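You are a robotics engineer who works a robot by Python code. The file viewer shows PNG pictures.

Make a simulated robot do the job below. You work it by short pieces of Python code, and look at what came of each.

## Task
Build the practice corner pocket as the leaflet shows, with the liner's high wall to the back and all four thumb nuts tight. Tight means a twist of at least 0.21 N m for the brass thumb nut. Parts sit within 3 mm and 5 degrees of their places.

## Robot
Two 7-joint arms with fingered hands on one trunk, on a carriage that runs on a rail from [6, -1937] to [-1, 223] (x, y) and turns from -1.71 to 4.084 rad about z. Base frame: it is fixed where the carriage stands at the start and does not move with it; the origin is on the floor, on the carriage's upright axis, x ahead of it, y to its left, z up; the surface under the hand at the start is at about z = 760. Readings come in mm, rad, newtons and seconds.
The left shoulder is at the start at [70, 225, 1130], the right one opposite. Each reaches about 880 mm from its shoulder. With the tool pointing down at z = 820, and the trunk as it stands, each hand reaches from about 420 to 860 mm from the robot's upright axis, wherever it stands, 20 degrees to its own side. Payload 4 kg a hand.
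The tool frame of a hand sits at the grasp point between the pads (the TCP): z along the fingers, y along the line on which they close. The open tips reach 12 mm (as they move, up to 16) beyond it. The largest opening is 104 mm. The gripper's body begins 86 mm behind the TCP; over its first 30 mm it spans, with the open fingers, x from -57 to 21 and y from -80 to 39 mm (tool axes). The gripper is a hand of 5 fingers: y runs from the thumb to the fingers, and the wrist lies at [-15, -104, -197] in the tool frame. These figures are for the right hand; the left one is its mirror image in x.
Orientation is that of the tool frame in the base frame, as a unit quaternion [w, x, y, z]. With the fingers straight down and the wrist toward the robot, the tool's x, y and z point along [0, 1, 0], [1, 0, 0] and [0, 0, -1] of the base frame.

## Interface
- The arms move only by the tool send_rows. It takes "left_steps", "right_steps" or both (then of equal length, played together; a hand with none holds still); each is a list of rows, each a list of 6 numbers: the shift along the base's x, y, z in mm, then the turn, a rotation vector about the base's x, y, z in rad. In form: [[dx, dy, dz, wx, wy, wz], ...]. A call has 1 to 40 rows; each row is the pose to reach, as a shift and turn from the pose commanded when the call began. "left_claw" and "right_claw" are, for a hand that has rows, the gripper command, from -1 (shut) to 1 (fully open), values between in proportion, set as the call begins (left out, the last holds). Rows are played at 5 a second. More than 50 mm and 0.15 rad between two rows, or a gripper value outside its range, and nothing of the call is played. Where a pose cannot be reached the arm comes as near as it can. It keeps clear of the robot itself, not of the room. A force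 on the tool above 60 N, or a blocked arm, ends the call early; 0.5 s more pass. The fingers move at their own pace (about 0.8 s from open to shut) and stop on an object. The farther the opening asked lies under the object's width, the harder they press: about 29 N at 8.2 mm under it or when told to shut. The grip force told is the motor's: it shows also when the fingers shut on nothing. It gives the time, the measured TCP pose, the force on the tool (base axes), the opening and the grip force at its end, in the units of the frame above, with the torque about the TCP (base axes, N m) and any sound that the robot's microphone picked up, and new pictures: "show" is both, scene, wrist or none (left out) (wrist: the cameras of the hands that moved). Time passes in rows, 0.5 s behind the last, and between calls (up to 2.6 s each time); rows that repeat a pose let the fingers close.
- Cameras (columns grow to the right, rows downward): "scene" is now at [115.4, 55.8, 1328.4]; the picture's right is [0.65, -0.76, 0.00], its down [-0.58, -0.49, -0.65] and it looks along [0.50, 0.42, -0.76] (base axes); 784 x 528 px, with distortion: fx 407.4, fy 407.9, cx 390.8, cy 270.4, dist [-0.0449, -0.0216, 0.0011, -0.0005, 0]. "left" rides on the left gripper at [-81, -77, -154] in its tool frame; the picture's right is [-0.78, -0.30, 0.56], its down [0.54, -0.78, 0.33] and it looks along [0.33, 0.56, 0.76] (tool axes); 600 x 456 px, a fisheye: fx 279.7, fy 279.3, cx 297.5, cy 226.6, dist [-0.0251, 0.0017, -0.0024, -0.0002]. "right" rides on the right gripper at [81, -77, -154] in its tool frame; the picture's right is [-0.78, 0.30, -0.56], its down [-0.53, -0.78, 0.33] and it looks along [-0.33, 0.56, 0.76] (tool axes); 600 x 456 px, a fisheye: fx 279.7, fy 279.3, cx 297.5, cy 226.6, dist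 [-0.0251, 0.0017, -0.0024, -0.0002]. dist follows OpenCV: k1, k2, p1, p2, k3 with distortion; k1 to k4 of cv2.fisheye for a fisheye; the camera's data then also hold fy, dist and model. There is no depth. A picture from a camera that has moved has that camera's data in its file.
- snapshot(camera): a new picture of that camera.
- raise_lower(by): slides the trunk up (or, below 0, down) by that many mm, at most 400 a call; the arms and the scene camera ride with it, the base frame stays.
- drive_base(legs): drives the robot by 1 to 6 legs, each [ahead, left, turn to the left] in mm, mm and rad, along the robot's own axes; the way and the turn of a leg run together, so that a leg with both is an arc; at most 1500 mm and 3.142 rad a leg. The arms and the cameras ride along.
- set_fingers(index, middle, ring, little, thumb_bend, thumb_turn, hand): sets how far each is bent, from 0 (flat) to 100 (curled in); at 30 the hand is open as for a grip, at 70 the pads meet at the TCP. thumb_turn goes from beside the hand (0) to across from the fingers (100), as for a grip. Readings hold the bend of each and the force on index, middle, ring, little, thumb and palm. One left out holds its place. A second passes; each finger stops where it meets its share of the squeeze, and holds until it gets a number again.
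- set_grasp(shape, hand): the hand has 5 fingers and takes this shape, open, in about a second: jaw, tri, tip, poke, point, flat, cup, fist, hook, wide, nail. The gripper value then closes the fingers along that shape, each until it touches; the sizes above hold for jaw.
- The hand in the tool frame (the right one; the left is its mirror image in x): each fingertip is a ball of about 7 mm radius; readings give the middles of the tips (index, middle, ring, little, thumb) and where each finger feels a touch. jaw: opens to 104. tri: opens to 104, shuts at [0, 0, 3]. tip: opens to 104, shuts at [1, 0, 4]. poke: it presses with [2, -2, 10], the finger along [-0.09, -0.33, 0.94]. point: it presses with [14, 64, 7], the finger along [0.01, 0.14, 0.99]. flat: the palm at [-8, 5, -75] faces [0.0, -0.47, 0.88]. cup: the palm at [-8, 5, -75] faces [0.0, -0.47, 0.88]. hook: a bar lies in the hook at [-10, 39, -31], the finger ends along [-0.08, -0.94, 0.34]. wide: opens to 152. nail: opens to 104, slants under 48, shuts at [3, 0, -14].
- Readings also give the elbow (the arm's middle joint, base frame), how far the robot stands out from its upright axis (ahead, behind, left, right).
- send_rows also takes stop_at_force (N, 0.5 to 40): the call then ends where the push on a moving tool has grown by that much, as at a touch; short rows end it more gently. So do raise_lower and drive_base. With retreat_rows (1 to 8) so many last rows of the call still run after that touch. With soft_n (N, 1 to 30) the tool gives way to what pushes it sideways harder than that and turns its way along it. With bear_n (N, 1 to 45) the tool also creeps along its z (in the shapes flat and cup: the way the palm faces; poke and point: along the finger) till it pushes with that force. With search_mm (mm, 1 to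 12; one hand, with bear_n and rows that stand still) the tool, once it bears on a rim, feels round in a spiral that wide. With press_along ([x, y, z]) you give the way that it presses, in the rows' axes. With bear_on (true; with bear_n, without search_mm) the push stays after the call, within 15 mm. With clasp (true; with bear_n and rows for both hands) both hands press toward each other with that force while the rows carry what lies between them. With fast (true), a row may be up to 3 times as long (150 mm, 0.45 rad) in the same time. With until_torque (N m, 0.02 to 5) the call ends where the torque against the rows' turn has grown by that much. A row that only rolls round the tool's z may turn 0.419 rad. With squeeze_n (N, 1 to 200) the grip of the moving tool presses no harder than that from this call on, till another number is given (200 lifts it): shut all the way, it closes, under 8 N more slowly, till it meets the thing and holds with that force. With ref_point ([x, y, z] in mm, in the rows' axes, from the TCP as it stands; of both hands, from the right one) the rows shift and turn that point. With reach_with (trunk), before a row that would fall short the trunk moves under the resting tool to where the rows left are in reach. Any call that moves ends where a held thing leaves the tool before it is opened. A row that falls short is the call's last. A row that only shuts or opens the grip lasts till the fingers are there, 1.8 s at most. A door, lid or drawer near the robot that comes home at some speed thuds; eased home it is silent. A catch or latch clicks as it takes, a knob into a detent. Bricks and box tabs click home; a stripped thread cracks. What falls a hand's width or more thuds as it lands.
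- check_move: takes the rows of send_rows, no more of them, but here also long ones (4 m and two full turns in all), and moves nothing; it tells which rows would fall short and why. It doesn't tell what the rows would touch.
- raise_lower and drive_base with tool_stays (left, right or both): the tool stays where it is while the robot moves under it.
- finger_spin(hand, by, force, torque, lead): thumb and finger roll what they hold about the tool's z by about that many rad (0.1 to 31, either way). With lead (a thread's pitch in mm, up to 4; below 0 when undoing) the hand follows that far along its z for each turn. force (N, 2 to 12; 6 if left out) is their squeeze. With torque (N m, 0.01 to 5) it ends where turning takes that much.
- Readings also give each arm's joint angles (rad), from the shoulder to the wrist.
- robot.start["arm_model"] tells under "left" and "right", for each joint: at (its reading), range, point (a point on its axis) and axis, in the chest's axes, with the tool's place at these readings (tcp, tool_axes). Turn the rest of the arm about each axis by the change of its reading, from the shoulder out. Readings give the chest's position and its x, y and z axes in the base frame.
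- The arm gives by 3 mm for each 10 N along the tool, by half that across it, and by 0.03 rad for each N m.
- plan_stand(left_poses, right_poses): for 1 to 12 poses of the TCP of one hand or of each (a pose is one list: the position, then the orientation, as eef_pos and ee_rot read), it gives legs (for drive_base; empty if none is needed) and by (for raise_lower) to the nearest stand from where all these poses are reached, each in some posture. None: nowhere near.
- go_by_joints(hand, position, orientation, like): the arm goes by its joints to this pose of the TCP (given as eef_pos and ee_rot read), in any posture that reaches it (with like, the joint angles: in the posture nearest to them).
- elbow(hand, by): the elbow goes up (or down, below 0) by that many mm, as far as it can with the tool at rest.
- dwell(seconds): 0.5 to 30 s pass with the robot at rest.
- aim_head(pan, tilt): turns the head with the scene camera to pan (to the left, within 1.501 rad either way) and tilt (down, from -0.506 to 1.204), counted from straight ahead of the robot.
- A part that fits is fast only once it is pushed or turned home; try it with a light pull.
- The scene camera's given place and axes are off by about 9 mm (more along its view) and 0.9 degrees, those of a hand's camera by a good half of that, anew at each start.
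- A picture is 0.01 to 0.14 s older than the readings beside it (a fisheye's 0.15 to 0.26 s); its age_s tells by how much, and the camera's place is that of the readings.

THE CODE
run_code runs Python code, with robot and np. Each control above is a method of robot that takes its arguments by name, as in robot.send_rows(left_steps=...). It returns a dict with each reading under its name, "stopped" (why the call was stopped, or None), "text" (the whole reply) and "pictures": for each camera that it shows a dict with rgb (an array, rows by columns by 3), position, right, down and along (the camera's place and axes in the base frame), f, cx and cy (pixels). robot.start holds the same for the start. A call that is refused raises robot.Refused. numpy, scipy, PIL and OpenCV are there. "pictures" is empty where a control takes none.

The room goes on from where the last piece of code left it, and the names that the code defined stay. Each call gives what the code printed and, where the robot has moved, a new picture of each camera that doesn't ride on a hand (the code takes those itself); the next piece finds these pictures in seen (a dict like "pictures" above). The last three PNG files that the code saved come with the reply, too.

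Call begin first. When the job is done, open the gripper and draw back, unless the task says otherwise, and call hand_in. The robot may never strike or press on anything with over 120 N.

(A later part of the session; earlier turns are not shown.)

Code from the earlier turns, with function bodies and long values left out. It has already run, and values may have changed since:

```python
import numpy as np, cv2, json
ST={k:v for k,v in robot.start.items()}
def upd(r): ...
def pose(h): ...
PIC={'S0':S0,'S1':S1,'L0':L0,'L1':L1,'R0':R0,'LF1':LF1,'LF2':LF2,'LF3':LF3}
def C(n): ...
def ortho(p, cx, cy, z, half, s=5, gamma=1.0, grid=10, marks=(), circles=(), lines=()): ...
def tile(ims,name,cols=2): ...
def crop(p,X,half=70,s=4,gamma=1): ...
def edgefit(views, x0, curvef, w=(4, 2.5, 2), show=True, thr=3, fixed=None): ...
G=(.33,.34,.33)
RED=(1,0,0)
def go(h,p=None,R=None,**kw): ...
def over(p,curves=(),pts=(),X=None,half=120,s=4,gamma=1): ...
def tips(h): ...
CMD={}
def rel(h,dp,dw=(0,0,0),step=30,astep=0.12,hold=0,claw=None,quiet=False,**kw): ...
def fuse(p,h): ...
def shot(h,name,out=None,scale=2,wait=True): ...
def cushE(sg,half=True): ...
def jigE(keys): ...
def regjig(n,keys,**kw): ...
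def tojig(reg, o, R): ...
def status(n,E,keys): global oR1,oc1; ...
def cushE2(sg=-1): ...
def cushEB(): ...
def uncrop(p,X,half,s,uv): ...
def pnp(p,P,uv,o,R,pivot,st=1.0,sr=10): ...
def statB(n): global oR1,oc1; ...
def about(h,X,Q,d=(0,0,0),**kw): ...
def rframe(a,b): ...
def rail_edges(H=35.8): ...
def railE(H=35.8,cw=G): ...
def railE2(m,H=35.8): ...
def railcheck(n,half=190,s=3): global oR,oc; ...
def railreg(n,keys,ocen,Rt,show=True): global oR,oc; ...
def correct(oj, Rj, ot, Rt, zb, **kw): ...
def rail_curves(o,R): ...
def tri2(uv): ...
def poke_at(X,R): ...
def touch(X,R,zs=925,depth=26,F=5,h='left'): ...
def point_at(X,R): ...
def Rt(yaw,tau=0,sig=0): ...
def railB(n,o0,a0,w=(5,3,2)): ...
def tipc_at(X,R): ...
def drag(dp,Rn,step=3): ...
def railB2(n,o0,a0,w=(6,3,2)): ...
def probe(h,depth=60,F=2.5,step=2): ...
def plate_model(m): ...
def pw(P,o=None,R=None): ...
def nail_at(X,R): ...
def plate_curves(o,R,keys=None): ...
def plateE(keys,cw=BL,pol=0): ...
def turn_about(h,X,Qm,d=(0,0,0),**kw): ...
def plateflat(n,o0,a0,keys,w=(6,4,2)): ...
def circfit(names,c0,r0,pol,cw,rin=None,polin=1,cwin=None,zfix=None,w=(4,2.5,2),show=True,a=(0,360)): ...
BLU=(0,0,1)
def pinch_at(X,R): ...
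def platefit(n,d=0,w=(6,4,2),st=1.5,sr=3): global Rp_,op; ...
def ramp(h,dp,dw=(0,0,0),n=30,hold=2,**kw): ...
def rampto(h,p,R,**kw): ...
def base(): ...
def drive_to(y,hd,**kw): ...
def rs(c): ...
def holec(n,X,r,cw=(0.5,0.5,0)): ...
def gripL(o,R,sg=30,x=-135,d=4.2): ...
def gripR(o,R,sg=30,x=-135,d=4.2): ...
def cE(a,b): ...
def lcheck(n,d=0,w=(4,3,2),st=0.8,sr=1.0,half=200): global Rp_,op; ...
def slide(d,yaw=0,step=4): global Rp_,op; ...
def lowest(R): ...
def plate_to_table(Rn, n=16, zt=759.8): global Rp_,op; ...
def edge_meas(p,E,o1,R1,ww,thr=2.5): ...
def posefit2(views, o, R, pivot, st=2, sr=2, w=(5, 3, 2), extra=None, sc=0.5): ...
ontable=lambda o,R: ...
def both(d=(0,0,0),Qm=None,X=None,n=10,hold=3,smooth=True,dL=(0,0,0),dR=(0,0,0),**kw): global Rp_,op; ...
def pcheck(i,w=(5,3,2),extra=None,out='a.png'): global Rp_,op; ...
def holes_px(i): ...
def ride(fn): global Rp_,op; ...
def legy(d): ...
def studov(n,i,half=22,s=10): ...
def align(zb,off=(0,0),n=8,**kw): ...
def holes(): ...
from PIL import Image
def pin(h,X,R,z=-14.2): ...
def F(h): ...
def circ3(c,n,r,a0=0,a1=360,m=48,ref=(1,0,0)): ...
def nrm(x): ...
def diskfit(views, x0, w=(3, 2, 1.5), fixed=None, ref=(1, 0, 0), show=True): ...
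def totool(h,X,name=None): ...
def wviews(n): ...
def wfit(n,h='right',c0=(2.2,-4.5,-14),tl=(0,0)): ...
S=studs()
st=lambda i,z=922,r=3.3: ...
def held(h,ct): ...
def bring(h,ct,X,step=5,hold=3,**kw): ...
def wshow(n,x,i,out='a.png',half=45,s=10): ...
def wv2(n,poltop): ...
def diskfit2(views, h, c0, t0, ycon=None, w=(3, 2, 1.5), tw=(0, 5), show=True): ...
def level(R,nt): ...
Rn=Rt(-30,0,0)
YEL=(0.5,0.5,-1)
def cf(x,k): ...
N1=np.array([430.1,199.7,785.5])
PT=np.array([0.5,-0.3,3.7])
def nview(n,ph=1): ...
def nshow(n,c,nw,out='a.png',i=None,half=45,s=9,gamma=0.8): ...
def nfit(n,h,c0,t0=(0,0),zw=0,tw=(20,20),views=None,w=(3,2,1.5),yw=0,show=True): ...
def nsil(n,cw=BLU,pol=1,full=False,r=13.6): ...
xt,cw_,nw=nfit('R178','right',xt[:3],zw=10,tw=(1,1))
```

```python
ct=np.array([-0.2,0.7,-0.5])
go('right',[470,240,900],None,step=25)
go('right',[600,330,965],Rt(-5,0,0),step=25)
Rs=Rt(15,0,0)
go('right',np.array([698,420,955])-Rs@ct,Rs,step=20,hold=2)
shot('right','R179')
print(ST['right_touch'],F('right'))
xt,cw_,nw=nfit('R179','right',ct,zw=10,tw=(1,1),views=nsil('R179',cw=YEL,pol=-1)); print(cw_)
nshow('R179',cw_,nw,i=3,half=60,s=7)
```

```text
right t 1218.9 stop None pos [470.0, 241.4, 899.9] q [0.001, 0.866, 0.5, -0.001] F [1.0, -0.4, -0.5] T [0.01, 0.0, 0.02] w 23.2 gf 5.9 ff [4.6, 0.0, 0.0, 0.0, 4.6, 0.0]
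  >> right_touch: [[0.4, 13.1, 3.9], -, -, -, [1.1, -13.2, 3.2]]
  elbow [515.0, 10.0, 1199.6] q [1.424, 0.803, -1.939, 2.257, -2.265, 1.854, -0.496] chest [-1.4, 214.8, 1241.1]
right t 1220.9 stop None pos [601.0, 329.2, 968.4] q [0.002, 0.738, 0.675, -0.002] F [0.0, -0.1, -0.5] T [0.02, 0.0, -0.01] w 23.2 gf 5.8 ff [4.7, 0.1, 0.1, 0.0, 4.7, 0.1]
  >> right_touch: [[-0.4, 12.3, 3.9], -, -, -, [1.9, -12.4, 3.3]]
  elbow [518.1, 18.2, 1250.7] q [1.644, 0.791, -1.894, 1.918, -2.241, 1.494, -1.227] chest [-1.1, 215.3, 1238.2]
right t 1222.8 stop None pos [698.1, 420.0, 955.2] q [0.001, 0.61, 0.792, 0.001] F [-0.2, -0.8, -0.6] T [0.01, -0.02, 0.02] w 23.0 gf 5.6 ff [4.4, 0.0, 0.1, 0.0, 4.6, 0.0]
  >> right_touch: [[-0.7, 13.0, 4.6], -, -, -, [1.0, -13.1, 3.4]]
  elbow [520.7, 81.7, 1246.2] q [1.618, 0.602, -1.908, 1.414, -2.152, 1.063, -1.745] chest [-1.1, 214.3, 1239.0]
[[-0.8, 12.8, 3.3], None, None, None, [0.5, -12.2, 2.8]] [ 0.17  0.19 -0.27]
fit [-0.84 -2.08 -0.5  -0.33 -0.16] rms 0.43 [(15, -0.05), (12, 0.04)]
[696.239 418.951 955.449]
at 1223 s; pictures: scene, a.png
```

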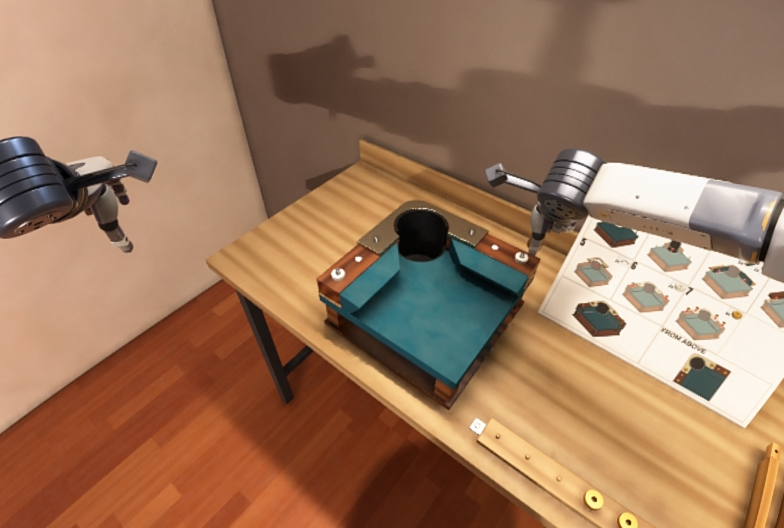

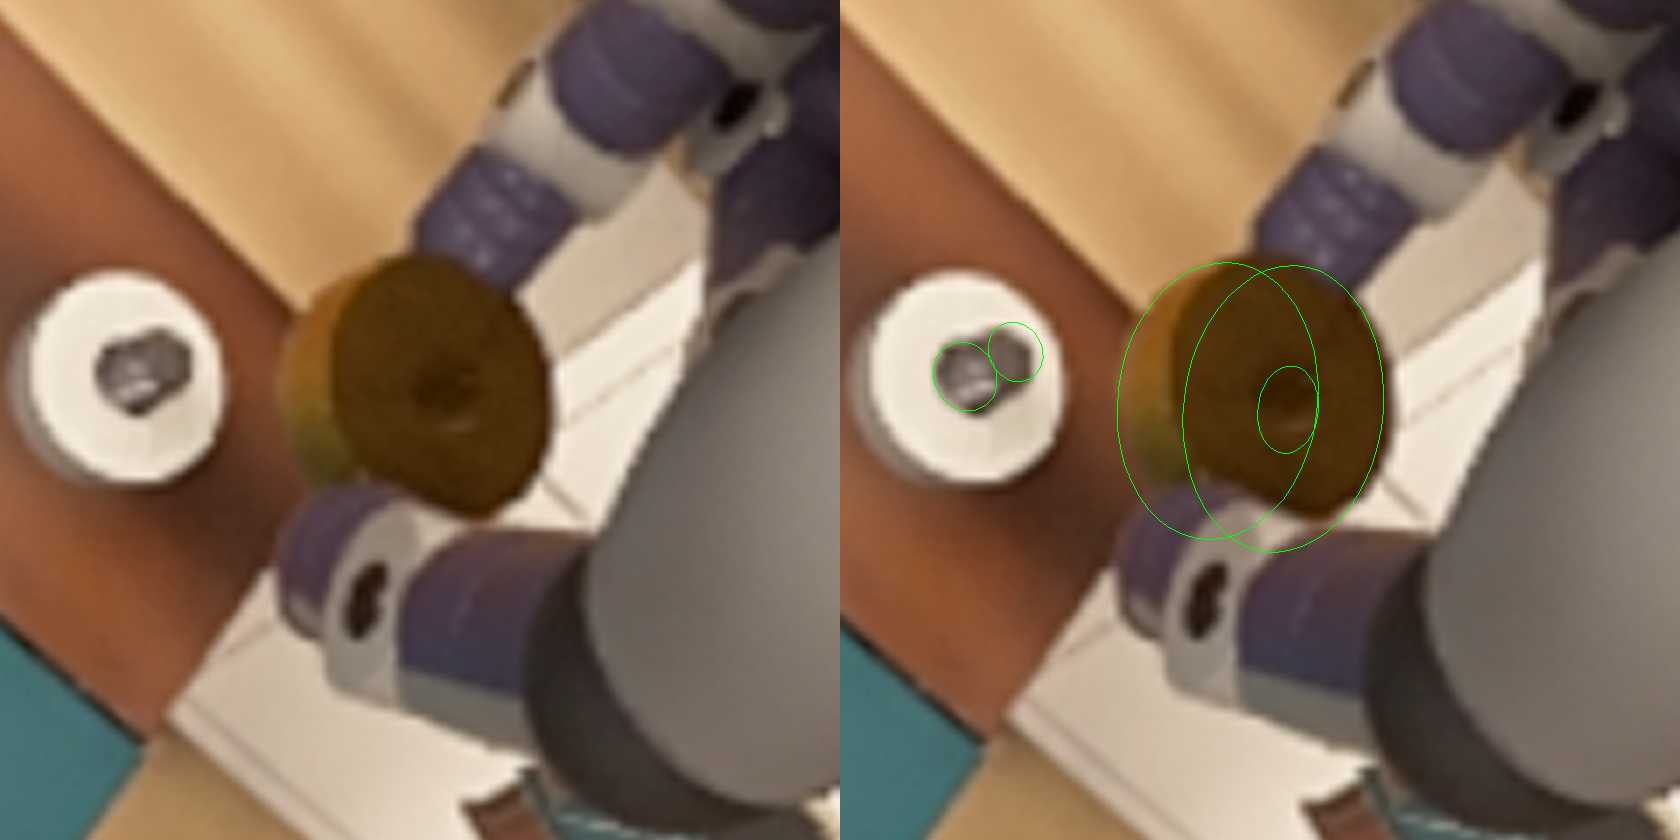

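```python
def nsil2(n): return [(n,(-0.3,13.6,225,325,20),1,BLU),(n,(-8.7,13.6,60,150,20),1,BLU),(n,(0,13.1,40,130,20),1,RED)]
xt,cw_,nw=nfit('R179','right',ct,zw=10,tw=(2,2),views=nsil2('R179')); print(cw_)
ims=[]
for n in ('R178','R179'):
    p,R=PIC[n]['tcp']; c=p+R@ct; nn=R@[0,0,-1.]
    ims.append(over(C(n),[circ3(c,nn,13.6)[0],circ3(c,nn,4.2)[0],circ3(c-8.7*nn,nn,13.6)[0]],X=c,half=36,s=11,gamma=0.6))
tile(ims,'a.png')
```

```text
fit [ 0.27  0.44 -0.49 -0.01  0.03] rms 0.41 [(20, 0.16), (13, 0.53), (20, -0.13)]
[698.384 420.669 955.45 ]
at 1223 s; pictures: a.png
```

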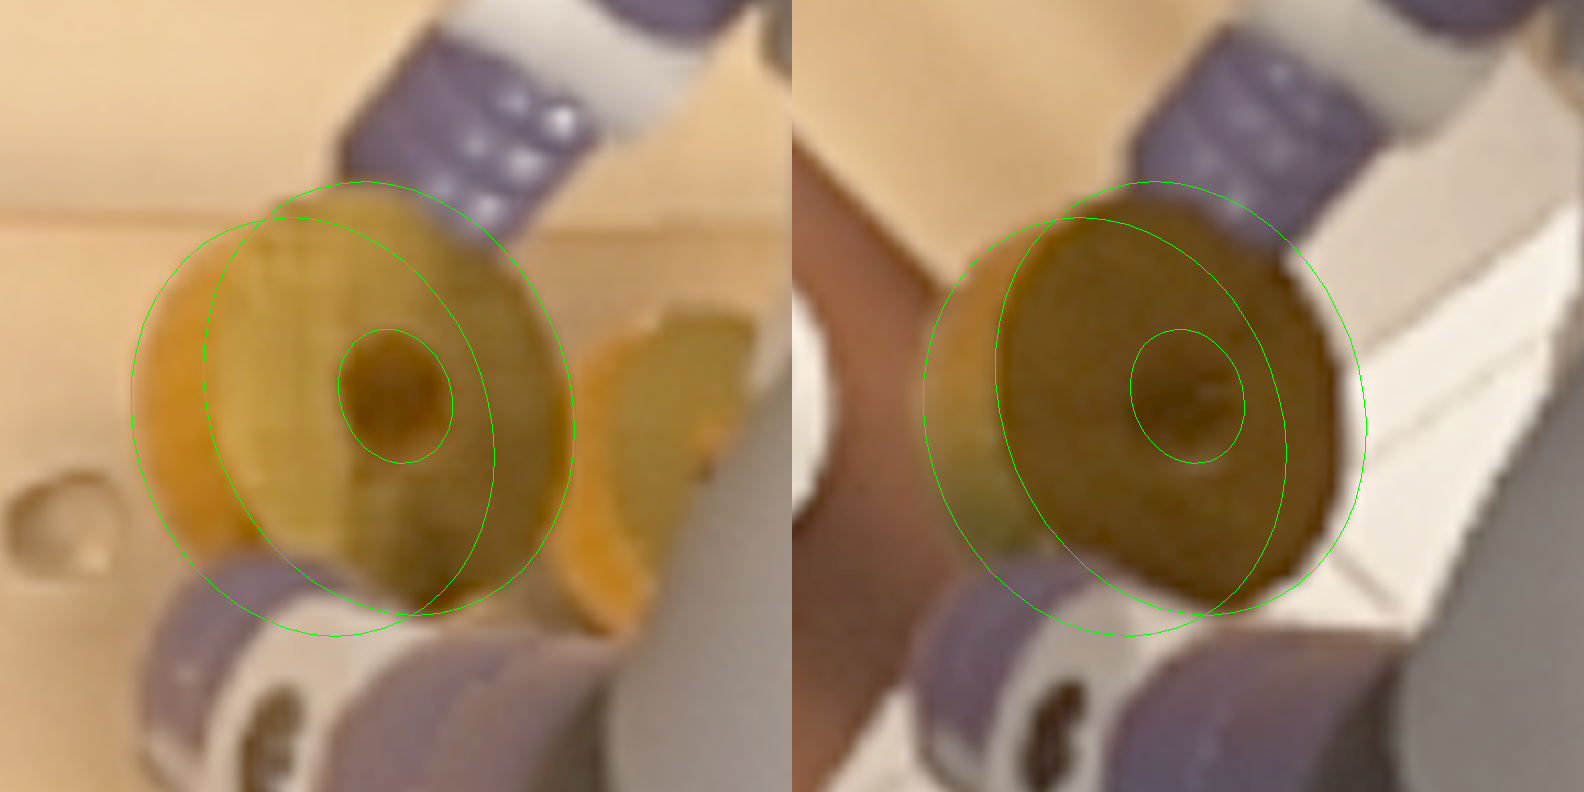

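```python
ct=np.array([0.0,0.4,-0.4])
T4=np.array([697.9,436.2])
bring('right',ct,[*T4,946])
bring('right',ct,[*T4,938],step=3)
shot('right','R180'); p,R=PIC['R180']['tcp']; print((p+R@ct).round(1),held('right',ct).round(1))
e=T4-(p+R@ct)[:2]
rel('right',[0.7*e[0],0.7*e[1],-0.5],hold=1,quiet=True)
r=rel('right',[0,0,-12],step=0.8,hold=2,stop_at_force=2)
print(held('right',ct).round(1),F('right'))
shot('right','R181'); p,R=PIC['R181']['tcp']; print((p+R@ct).round(1)); nshow('R181',p+R@ct,R@[0,0,-1.],i=3,gamma=0.6)
```

```text
right t 1224.9 stop None pos [696.7, 438.1, 947.1] q [0.001, 0.61, 0.792, 0.001] F [0.2, 0.5, 0.0] T [0.02, 0.03, 0.03] w 24.1 gf 6.1 ff [4.6, 0.0, 0.1, 0.1, 4.6, 0.0]
  >> right_touch: [[0.4, 12.9, 4.0], -, -, -, [1.7, -12.7, 2.8]]
right t 1226.2 stop None pos [696.9, 435.6, 938.2] q [0.001, 0.61, 0.792, 0.001] F [-0.3, -0.1, -1.1] T [0.0, 0.02, -0.02] w 24.1 gf 6.5 ff [4.5, 0.0, 0.0, 0.1, 4.6, 0.0]
  >> right_touch: [[-0.6, 12.2, 4.3], -, -, -, [1.0, -12.7, 3.7]]
[697.9 435.9 937.6] [697.2 435.8 938.6]
right t 1230.5 stop stopped in row 13 (right hand): the force on the tool changed by as much as was asked; the commanded pose now lies on the row's line, as far along as the tool got pos [696.4, 436.0, 928.4] q [0.001, 0.61, 0.792, 0.002] F [-1.0, -0.3, -0.2] T [0.06, -0.01, -0.02] w 22.7 gf 5.4 ff [4.4, 0.0, 0.0, 0.0, 5.1, 0.1]
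  >> right_touch: [[0.3, 12.7, 3.7], -, -, -, [-0.1, -13.1, 2.6]] | stopped in row 13 (right hand): the force on the tool changed by as much as was asked; the commanded pose now lies on the row's line, as far along as the tool got
[696.8 436.1 928.8] [-0.01  0.31 -0.78]
[697.2 436.8 928.8]
at 1231 s; pictures: scene, a.png
```

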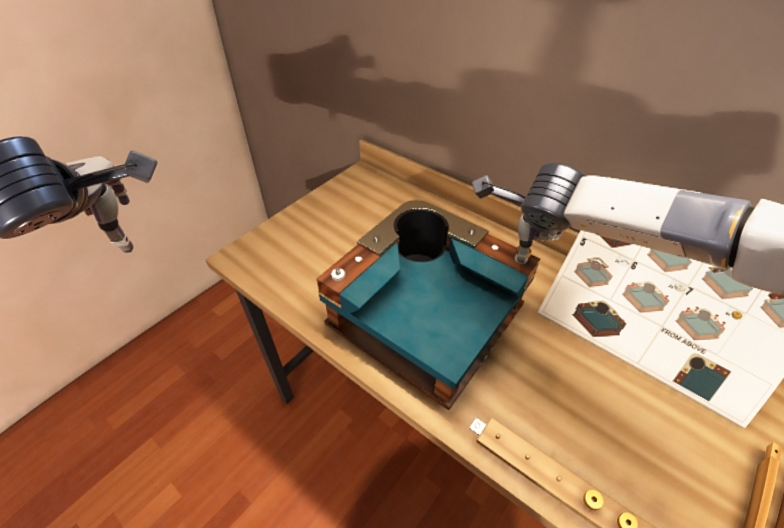

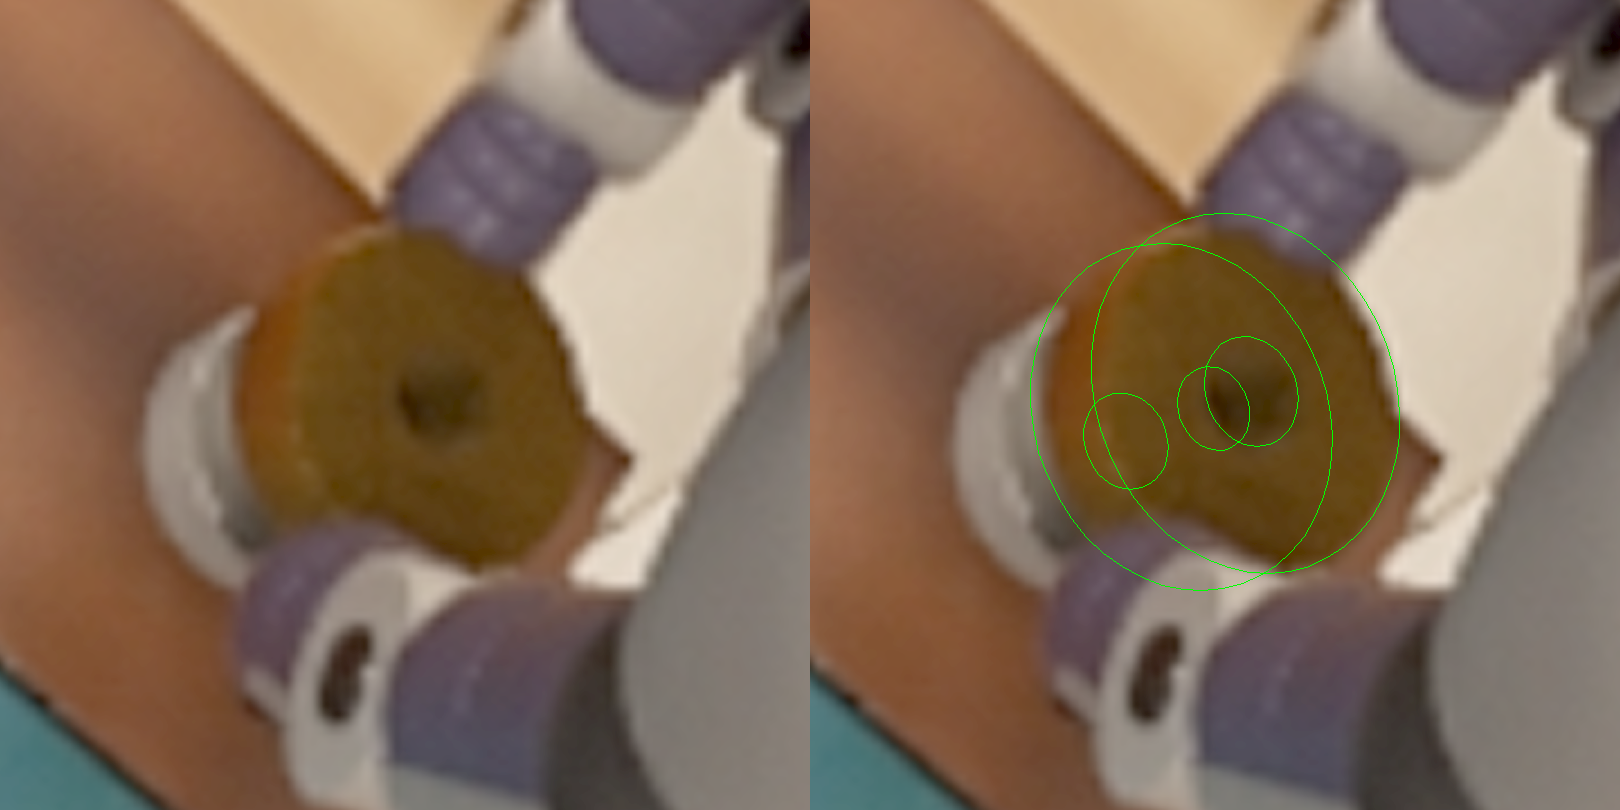

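```python
r=rel('right',[0,0,-4],step=0.6,hold=2,stop_at_force=2.5)
print(held('right',ct).round(1),F('right'))
r=upd(robot.finger_spin(hand='right',by=6.28,force=6,torque=0.1,lead=1.25)); CMD['right']=pose('right')
print(r['text'])
shot('right','R182'); p,R=PIC['R182']['tcp']; print((p+R@ct).round(1)); nshow('R182',p+R@ct,R@[0,0,-1.],i=3,gamma=0.6)
```

```text
right t 1232.5 stop stopped in row 4 (right hand): the force on the tool changed by as much as was asked; the commanded pose now lies on the row's line, as far along as the tool got pos [696.9, 436.2, 928.1] q [0.001, 0.61, 0.792, 0.001] F [-0.8, -1.6, 0.1] T [0.01, -0.03, 0.03] w 23.0 gf 5.8 ff [4.1, 0.0, 0.0, 0.0, 5.2, 0.0]
  >> right_touch: [[0.6, 13.0, 4.4], -, -, -, [1.1, -12.6, 3.2]] | stopped in row 4 (right hand): the force on the tool changed by as much as was asked; the commanded pose now lies on the row's line, as far along as the tool got
[697.3 436.3 928.5] [-1.03 -0.2  -0.1 ]
time: 1253.0
left_eef_pos: [216.8, 851.3, 1092.5]
left_ee_rot: [0.036, 0.256, 0.958, 0.128]
left_force: [-0.1, 0.1, 0.0]
left_ft_torque: [-0.02, -0.02, 0.01]
left_grip_width: 72.3
left_gripper_force: 0.0
left_shape: tip
left_bend: [43.0, 93.0, 95.0, 96.0, 42.0, 100.0]
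left_finger forces: [0.0, 0.0, 0.0, 0.0, 0.0, 0.0]
left_fingertips: [[-0.2, 40.9, 4.0], [9.3, -3.5, -47.2], [25.6, -7.1, -55.7], [35.2, -7.9, -61.5], [-0.3, -41.9, 2.5]]
left_joint angles: [1.641, 1.412, -1.59, 2.162, 0.735, -1.306, 1.318]
left_elbow: [-191.3, 759.4, 1242.0]
right_eef_pos: [696.6, 437.7, 926.5]
right_ee_rot: [0.001, 0.61, 0.792, 0.001]
right_force: [-0.4, -0.6, -0.4]
right_ft_torque: [-0.03, -0.01, -0.01]
right_grip_width: 26.5
right_gripper_force: 0.1
right_shape: tip
right_bend: [59.0, 95.0, 97.0, 99.0, 64.0, 100.0]
right_finger forces: [0.0, 0.1, 0.1, 0.1, 0.0, 0.1]
right_fingertips: [[7.6, 20.7, 4.3], [-8.3, -3.7, -50.1], [-24.9, -5.1, -58.6], [-36.7, -7.0, -66.5], [-7.5, -22.4, 4.1]]
right_joint angles: [1.562, 0.541, -1.913, 1.335, -2.182, 1.028, -1.723]
right_elbow: [522.0, 102.1, 1227.4]
trunk travel left (down, up): [-733.0, 207.0]
robot x, y, heading: [2.6, 217.2, 0.588]
stands out: [753.0, 1418.0, 626.0, 2046.0]
chest position: [-1.1, 214.5, 1239.0]
chest axes: [[0.831, 0.5562, 0.0001], [-0.5562, 0.831, 0.0], [-0.0001, 0.0, 1.0]]
head pan, tilt: [0.099, 0.799]
fingers rolled: 6.336
strokes: 10
[697.4 438.  926.3]
at 1254 s; pictures: scene, a.png
```

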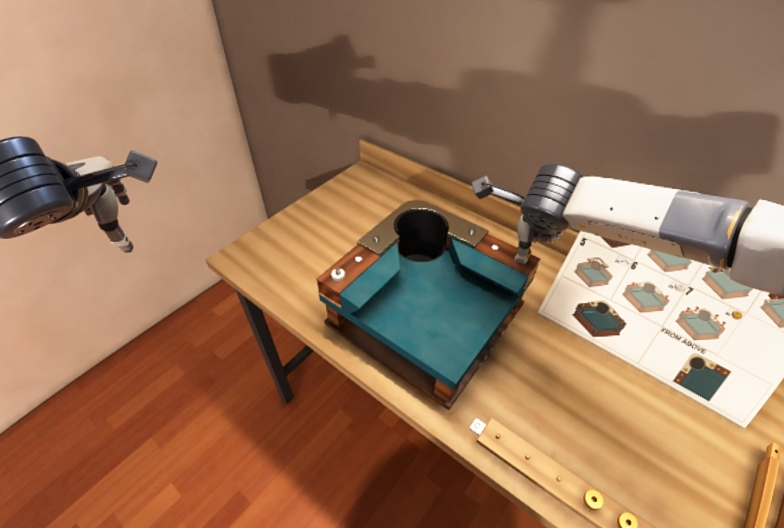

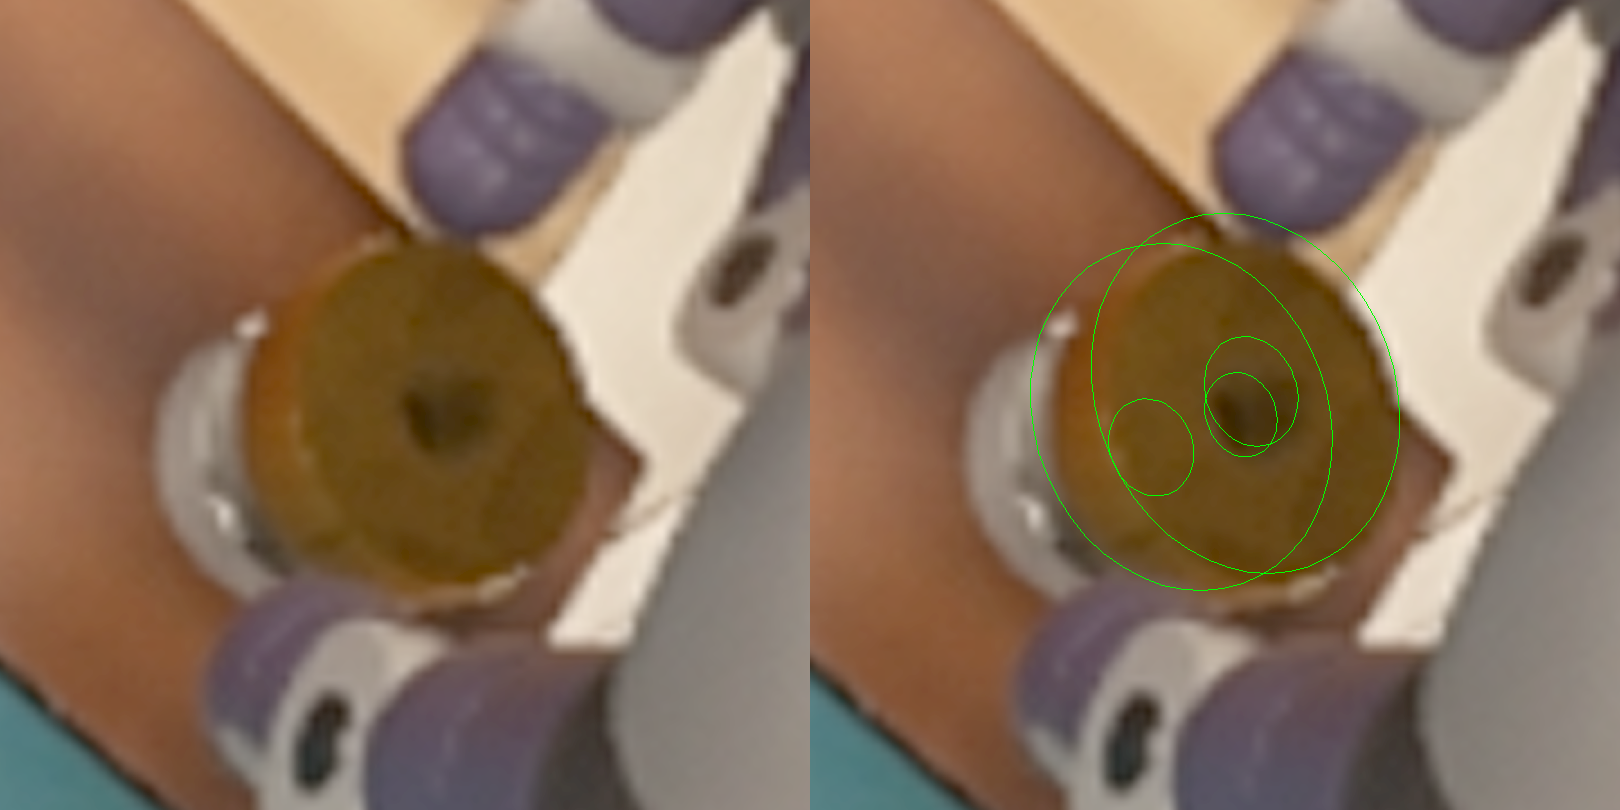

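```python
def spin(by,h='right',**kw):
    r=upd(robot.finger_spin(hand=h,by=float(by),**kw)); CMD[h]=pose(h)
    L=r['text'].split('\n'); k=[i for i,l in enumerate(L) if l.startswith('head pan')][0]
    print('t',r['time'],pose(h)[0],'w',r[h+'_grip_width'],'F',r[h+'_force'],'T',r[h+'_ft_torque'],'|',' ; '.join(L[k+1:]),'| stop',r['stopped'],[l for l in L[:k] if 'sound' in l]); return r
spin(12.5,force=6,torque=0.1,lead=1.25)
shot('right','R183')
tile([crop(C(n),[698,436,918],half=30,s=9,gamma=0.6) for n in ('R181','R182','R183')],'a.png',3)
```

```text
t 1292.0 [697.1 437.2 923.5] w 28.8 F [-0.1, 0.1, 0.7] T [-0.02, 0.02, 0.03] | fingers rolled: 12.514 ; strokes: 18 | stop None []
at 1293 s; pictures: scene, a.png
```

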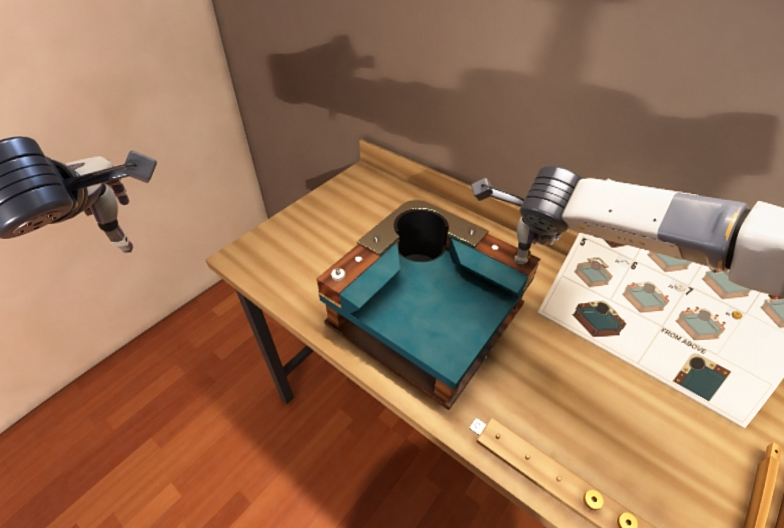

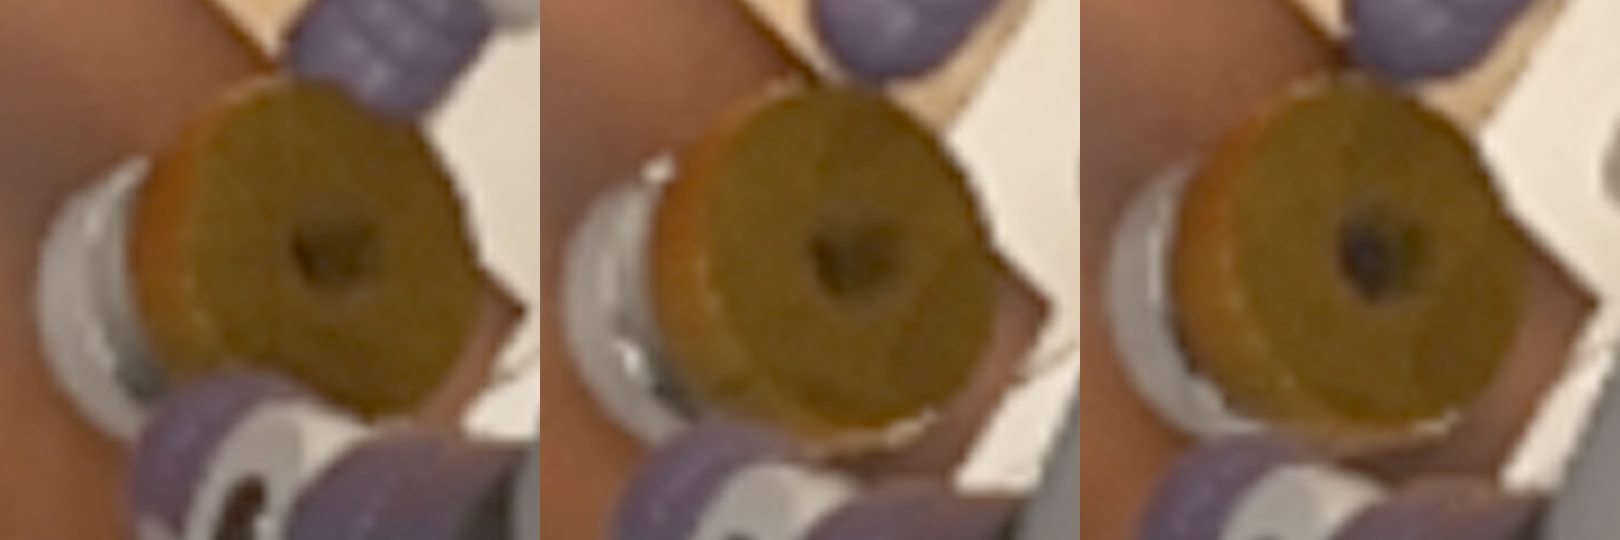

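```python
spin(14,force=7,torque=0.08,lead=1.25)
shot('right','R184')
tile([crop(C(n),[698,436,918],half=30,s=9,gamma=0.6) for n in ('R182','R183','R184')],'a.png',3)
print([l for l in ST['text'].split('\n') if l.startswith('right')])
```

```text
t 1303.6 [696.8 436.8 923.4] w 28.0 F [-0.2, 0.6, -0.5] T [0.0, -0.01, 0.0] | fingers rolled: 2.496 ; strokes: 4 ; stopped: the twist at the wrist rose to the torque asked for | stop the twist at the wrist rose to the torque asked for []
['right_eef_pos: [696.8, 436.9, 923.4]', 'right_ee_rot: [-0.001, 0.61, 0.793, -0.002]', 'right_force: [-0.1, 0.1, -0.2]', 'right_mean force: [0.27, -0.29, -0.21]', 'right_ft_torque: [-0.02, 0.0, -0.03]', 'right_grip_width: 27.4', 'right_gripper_force: 0.1', 'right_shape: tip', 'right_bend: [57.0, 93.0, 95.0, 96.0, 59.0, 100.0]', 'right_finger forces: [0.0, 0.0, 0.0, 0.0, 0.0, 0.1]', 'right_fingertips: [[0.1, 21.3, 5.7], [-8.7, -4.1, -48.2], [-25.5, -7.3, -55.9], [-36.3, -7.2, -62.2], [0.6, -24.5, 3.1]]', 'right_joint angles: [1.557, 0.538, -1.913, 1.328, -2.175, 1.025, -1.731]', 'right_elbow: [522.5, 105.4, 1226.6]']
at 1304 s; pictures: scene, a.png
```

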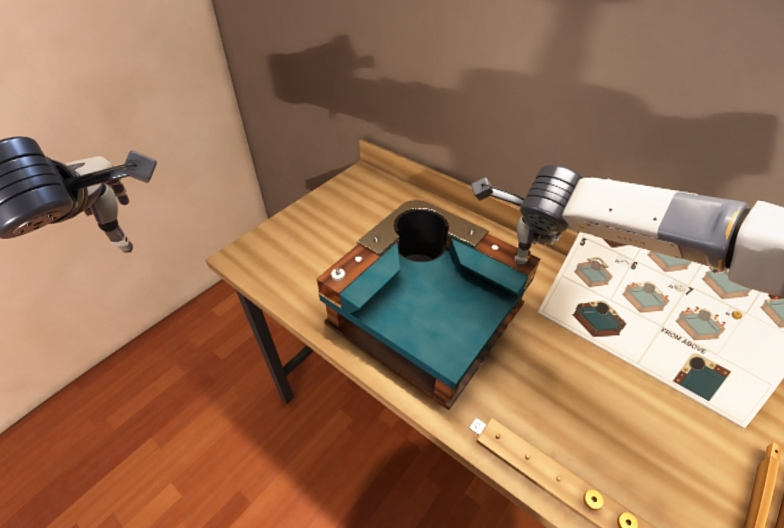

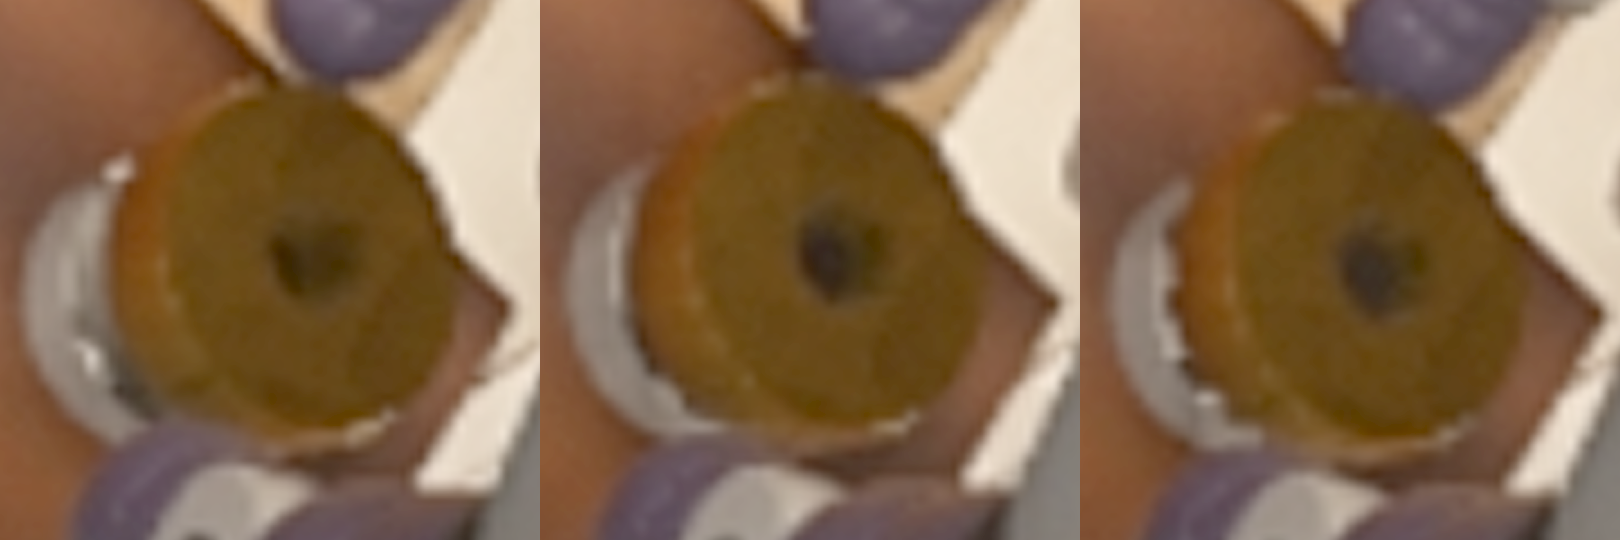

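```python
def twist(h='right',n=6):
    T=[];Fs=[]
    for _ in range(n):
        r=robot.snapshot(camera='scene') if False else upd(robot.dwell(seconds=0.5)); T.append(r[h+'_ft_torque']); Fs.append(r[h+'_mean force'])
    return np.mean(T,0),np.mean(Fs,0)
T0,F0=twist(); print('zero',T0.round(3),F0.round(2))
rel('right',[0.6,-0.4,0],hold=6,claw=-1,squeeze_n=25)
print(ST['right_fingertips'],twist(n=3))
for k in range(4):
    r=rel('right',[0,0,0],[0,0,-0.08],astep=0.03,hold=1,until_torque=0.2,quiet=True)
    T,Fm=twist(n=2); print(k,r['stopped'],T.round(3),Fm.round(1),ST['right_fingertips'][0],ST['right_fingertips'][4],ST['right_grip_width'],ST['right_finger forces'],np.degrees(np.arctan2(pose('right')[1][1,1],pose('right')[1][0,1])).round(1))
    if abs(T[2])>0.2: break
shot('right','R185'); tile([crop(C(n),[698,436,918],half=40,s=9,gamma=0.6) for n in ('R184','R185')],'a.png',2)
```

```text
zero [ 0.008 -0.003 -0.005] [0.08 0.05 0.09]
right t 1309.2 stop None pos [698.6, 435.7, 923.4] q [-0.001, 0.61, 0.792, -0.002] F [-0.6, -1.0, 0.3] T [0.01, -0.04, -0.1] w 16.9 gf 24.9 ff [24.1, 0.0, 0.0, 0.0, 24.6, 0.0]
  >> right_touch: [[1.2, 12.8, 4.7], -, -, -, [0.6, -13.8, 2.7]]
[[-0.1, 16.4, 4.1], [-7.9, -3.2, -57.8], [-24.8, -6.6, -64.2], [-36.5, -5.9, -70.3], [0.4, -17.2, 3.6]] (array([ 0.003, -0.003, -0.067]), array([-0.627, -0.91 , -0.043]))
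0 None [ 0.005 -0.01  -0.035] [-1.5  2.  -0. ] [-0.1, 16.4, 4.1] [-1.2, -18.9, 3.7] 16.4 [23.4, 0.1, 0.0, 0.0, 25.0, 0.0] 10.6
1 None [ 0.03  -0.025 -0.01 ] [-1.7  1.7 -0. ] [0.8, 15.8, 4.3] [-1.0, -19.0, 2.5] 15.5 [23.0, 0.0, 0.1, 0.0, 24.6, 0.1] 5.7
2 None [-0.005 -0.035  0.115] [-2.1  0.2 -0.1] [0.8, 14.4, 4.1] [-0.9, -19.1, 3.0] 15.7 [22.8, 0.0, 0.0, 0.1, 25.0, 0.1] 1.6
3 None [0.02 0.02 0.24] [-1.8 -1.4  0.2] [-0.2, 14.6, 4.0] [1.6, -19.2, 3.5] 15.9 [24.5, 0.0, 0.0, 0.0, 26.2, 0.1] -2.8
at 1319 s; pictures: scene, a.png
```

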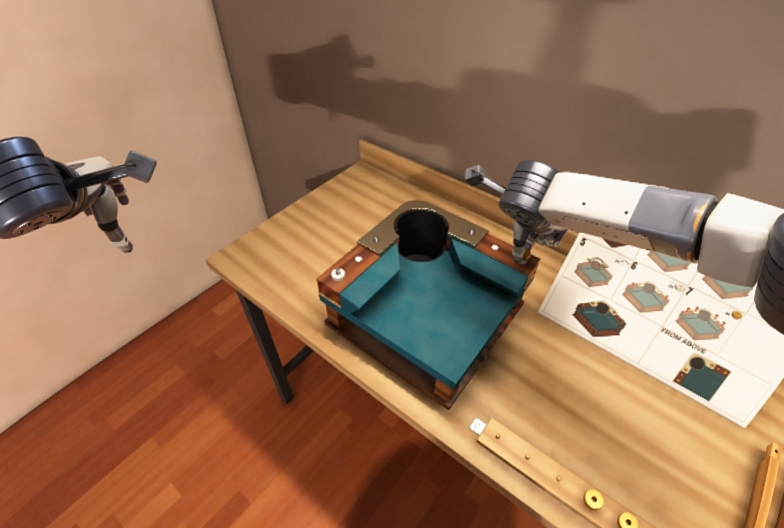

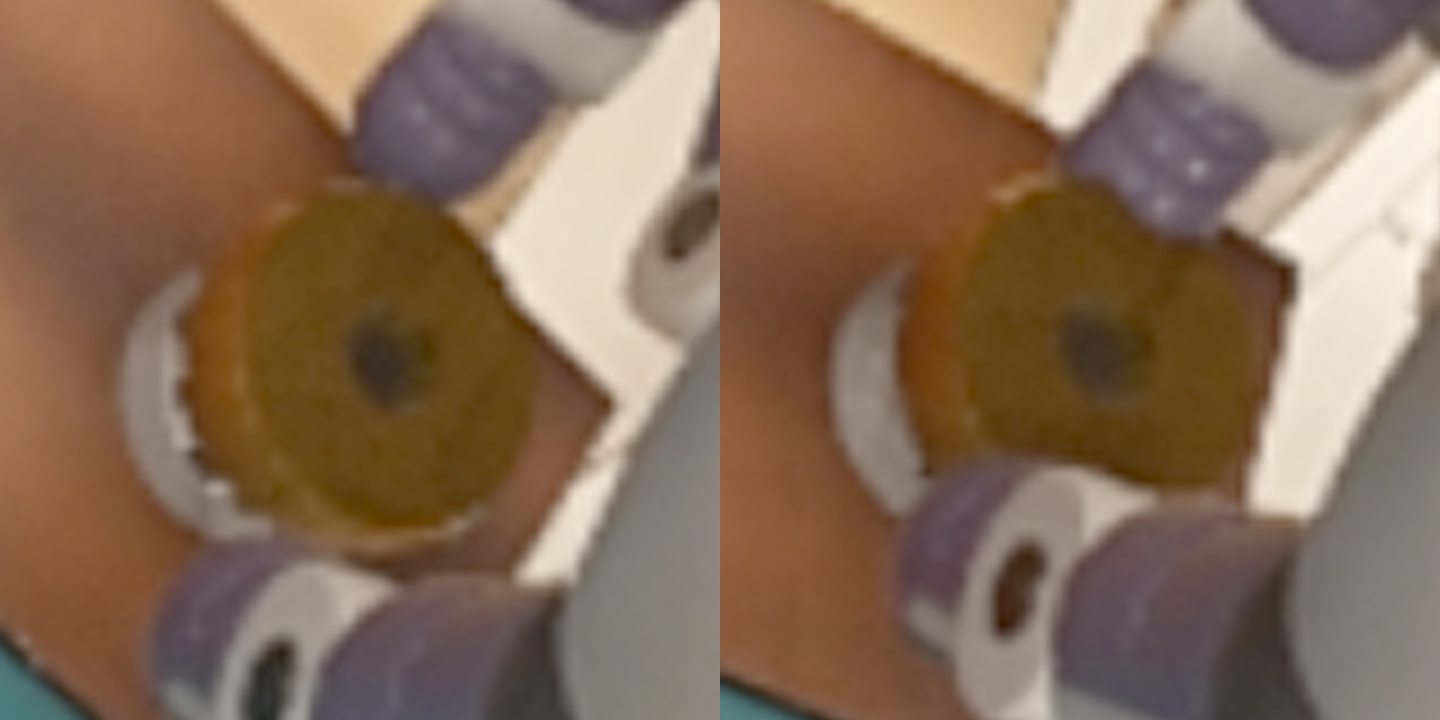

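```python
def yawof(h): R=pose(h)[1]; return float(np.degrees(np.arctan2(R[1,1],R[0,1])).round(1))
for k in range(4):
    r=rel('right',[0,0,0],[0,0,-0.025],astep=0.013,hold=1,quiet=True)
    T,Fm=twist(n=4); print(k,r['stopped'],T.round(3),Fm.round(1),ST['right_fingertips'][0],ST['right_fingertips'][4],ST['right_touch'],ST['right_finger forces'],yawof('right'),[l for l in r['text'].split('\n') if 'sound' in l])
    if T[2]>0.29: break
```

```text
0 None [-0.01  -0.038  0.162] [-0.3 -2.6 -1.8] [1.3, 15.7, 3.4] [1.6, -19.2, 3.5] [[-0.3, 11.9, 4.2], None, None, None, [1.4, -13.9, 2.4]] [23.0, 0.0, 0.1, 0.0, 23.0, 0.1] -4.3 []
1 None [ 0.002 -0.03   0.21 ] [ 2.2 -0.2 -0.4] [-0.2, 15.3, 4.2] [-0.5, -17.8, 3.4] [[-0.7, 12.1, 3.9], None, None, None, [0.4, -14.0, 3.0]] [25.7, 0.1, 0.0, 0.1, 23.1, 0.1] -5.5 []
2 None [ 0.018 -0.04   0.235] [ 1.5  0.9 -2.1] [-0.2, 15.3, 4.2] [-0.5, -17.8, 3.4] [[0.3, 11.2, 3.9], None, None, None, [-0.2, -14.3, 3.2]] [25.3, 0.0, 0.0, 0.0, 24.1, 0.1] -7.1 []
3 None [ 0.02  -0.055  0.258] [ 1.4  1.1 -2.2] [-0.2, 15.3, 4.2] [-0.5, -17.8, 3.4] [[-0.4, 11.4, 3.4], None, None, None, [-0.6, -14.2, 2.5]] [25.4, 0.0, 0.0, 0.0, 24.3, 0.1] -8.4 []
at 1331 s; pictures: scene
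```

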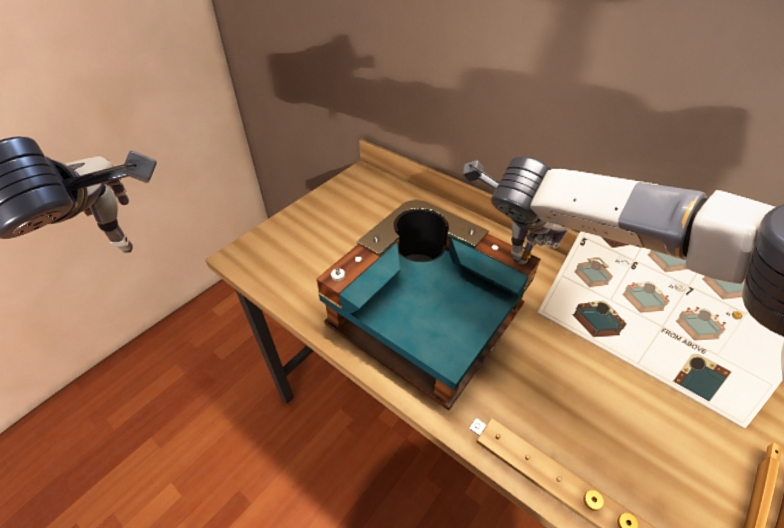

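```python
shot('right','R186',wait=False)
for k in range(6):
    r=rel('right',[0,0,0],[0,0,-0.025],astep=0.013,hold=1,quiet=True)
    T,Fm=twist(n=3); print(k,r['stopped'],T.round(3),Fm.round(1),ST['right_fingertips'][0],ST['right_fingertips'][4],ST['right_touch'][0],ST['right_touch'][4],ST['right_finger forces'],yawof('right'),[l for l in r['text'].split('\n') if 'sound' in l])
    if T[2]>0.31: break
shot('right','R187',wait=False)
def nutortho(n,i,z=923.3,half=17,s=16):
    im=np.asarray(ortho(C(n),S[i][0],S[i][1],z,half,s=s,grid=0)).astype(float); g=im[...,:2].mean(2); m=np.median(g); return Image.fromarray(np.clip(128+(g-m)*8,0,255).astype(np.uint8)).convert('RGB')
tile([nutortho(n,3) for n in ('R182','R183','R184','R185','R186','R187')],'a.png',3)
```

```text
0 None [ 0.017 -0.04   0.247] [ 1.   1.1 -2.1] [-0.2, 15.3, 4.2] [1.0, -18.0, 3.3] [0.5, 12.8, 4.3] [0.7, -13.6, 3.0] [25.5, 0.0, 0.0, 0.1, 24.9, 0.0] -9.8 []
1 None [ 0.003 -0.043  0.253] [-1.4 -0.1 -2.7] [-0.2, 15.3, 4.2] [-0.7, -18.5, 3.2] [0.0, 12.4, 4.2] [0.4, -14.2, 2.9] [24.2, 0.1, 0.0, 0.1, 25.5, 0.1] -11.5 []
2 None [ 0.    -0.043  0.237] [-0.1 -1.3 -2.7] [-0.2, 15.3, 4.2] [0.5, -19.4, 2.8] [0.3, 11.3, 4.2] [-0.1, -14.5, 2.5] [25.1, 0.0, 0.1, 0.1, 25.0, 0.0] -12.9 []
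3 None [ 0.    -0.02   0.257] [ 1.5  1.4 -1.7] [-0.2, 15.3, 4.2] [0.5, -19.4, 2.8] [-0.5, 11.3, 3.9] [-0.2, -13.9, 2.7] [25.9, 0.0, 0.1, 0.0, 24.8, 0.1] -14.1 []
4 None [ 0.007 -0.053  0.273] [ 1.4  1.9 -0.3] [-0.2, 15.3, 4.2] [0.5, -19.4, 2.8] [0.2, 11.8, 3.5] [1.4, -14.1, 3.6] [26.2, 0.0, 0.1, 0.0, 25.2, 0.1] -15.8 []
5 None [ 0.003 -0.037  0.267] [ 0.8  0.6 -1.7] [-0.2, 15.3, 4.2] [0.6, -17.9, 3.7] [-0.1, 11.8, 3.9] [1.7, -13.9, 2.5] [25.6, 0.0, 0.0, 0.0, 24.8, 0.0] -17.0 []
at 1345 s; pictures: scene, a.png
```

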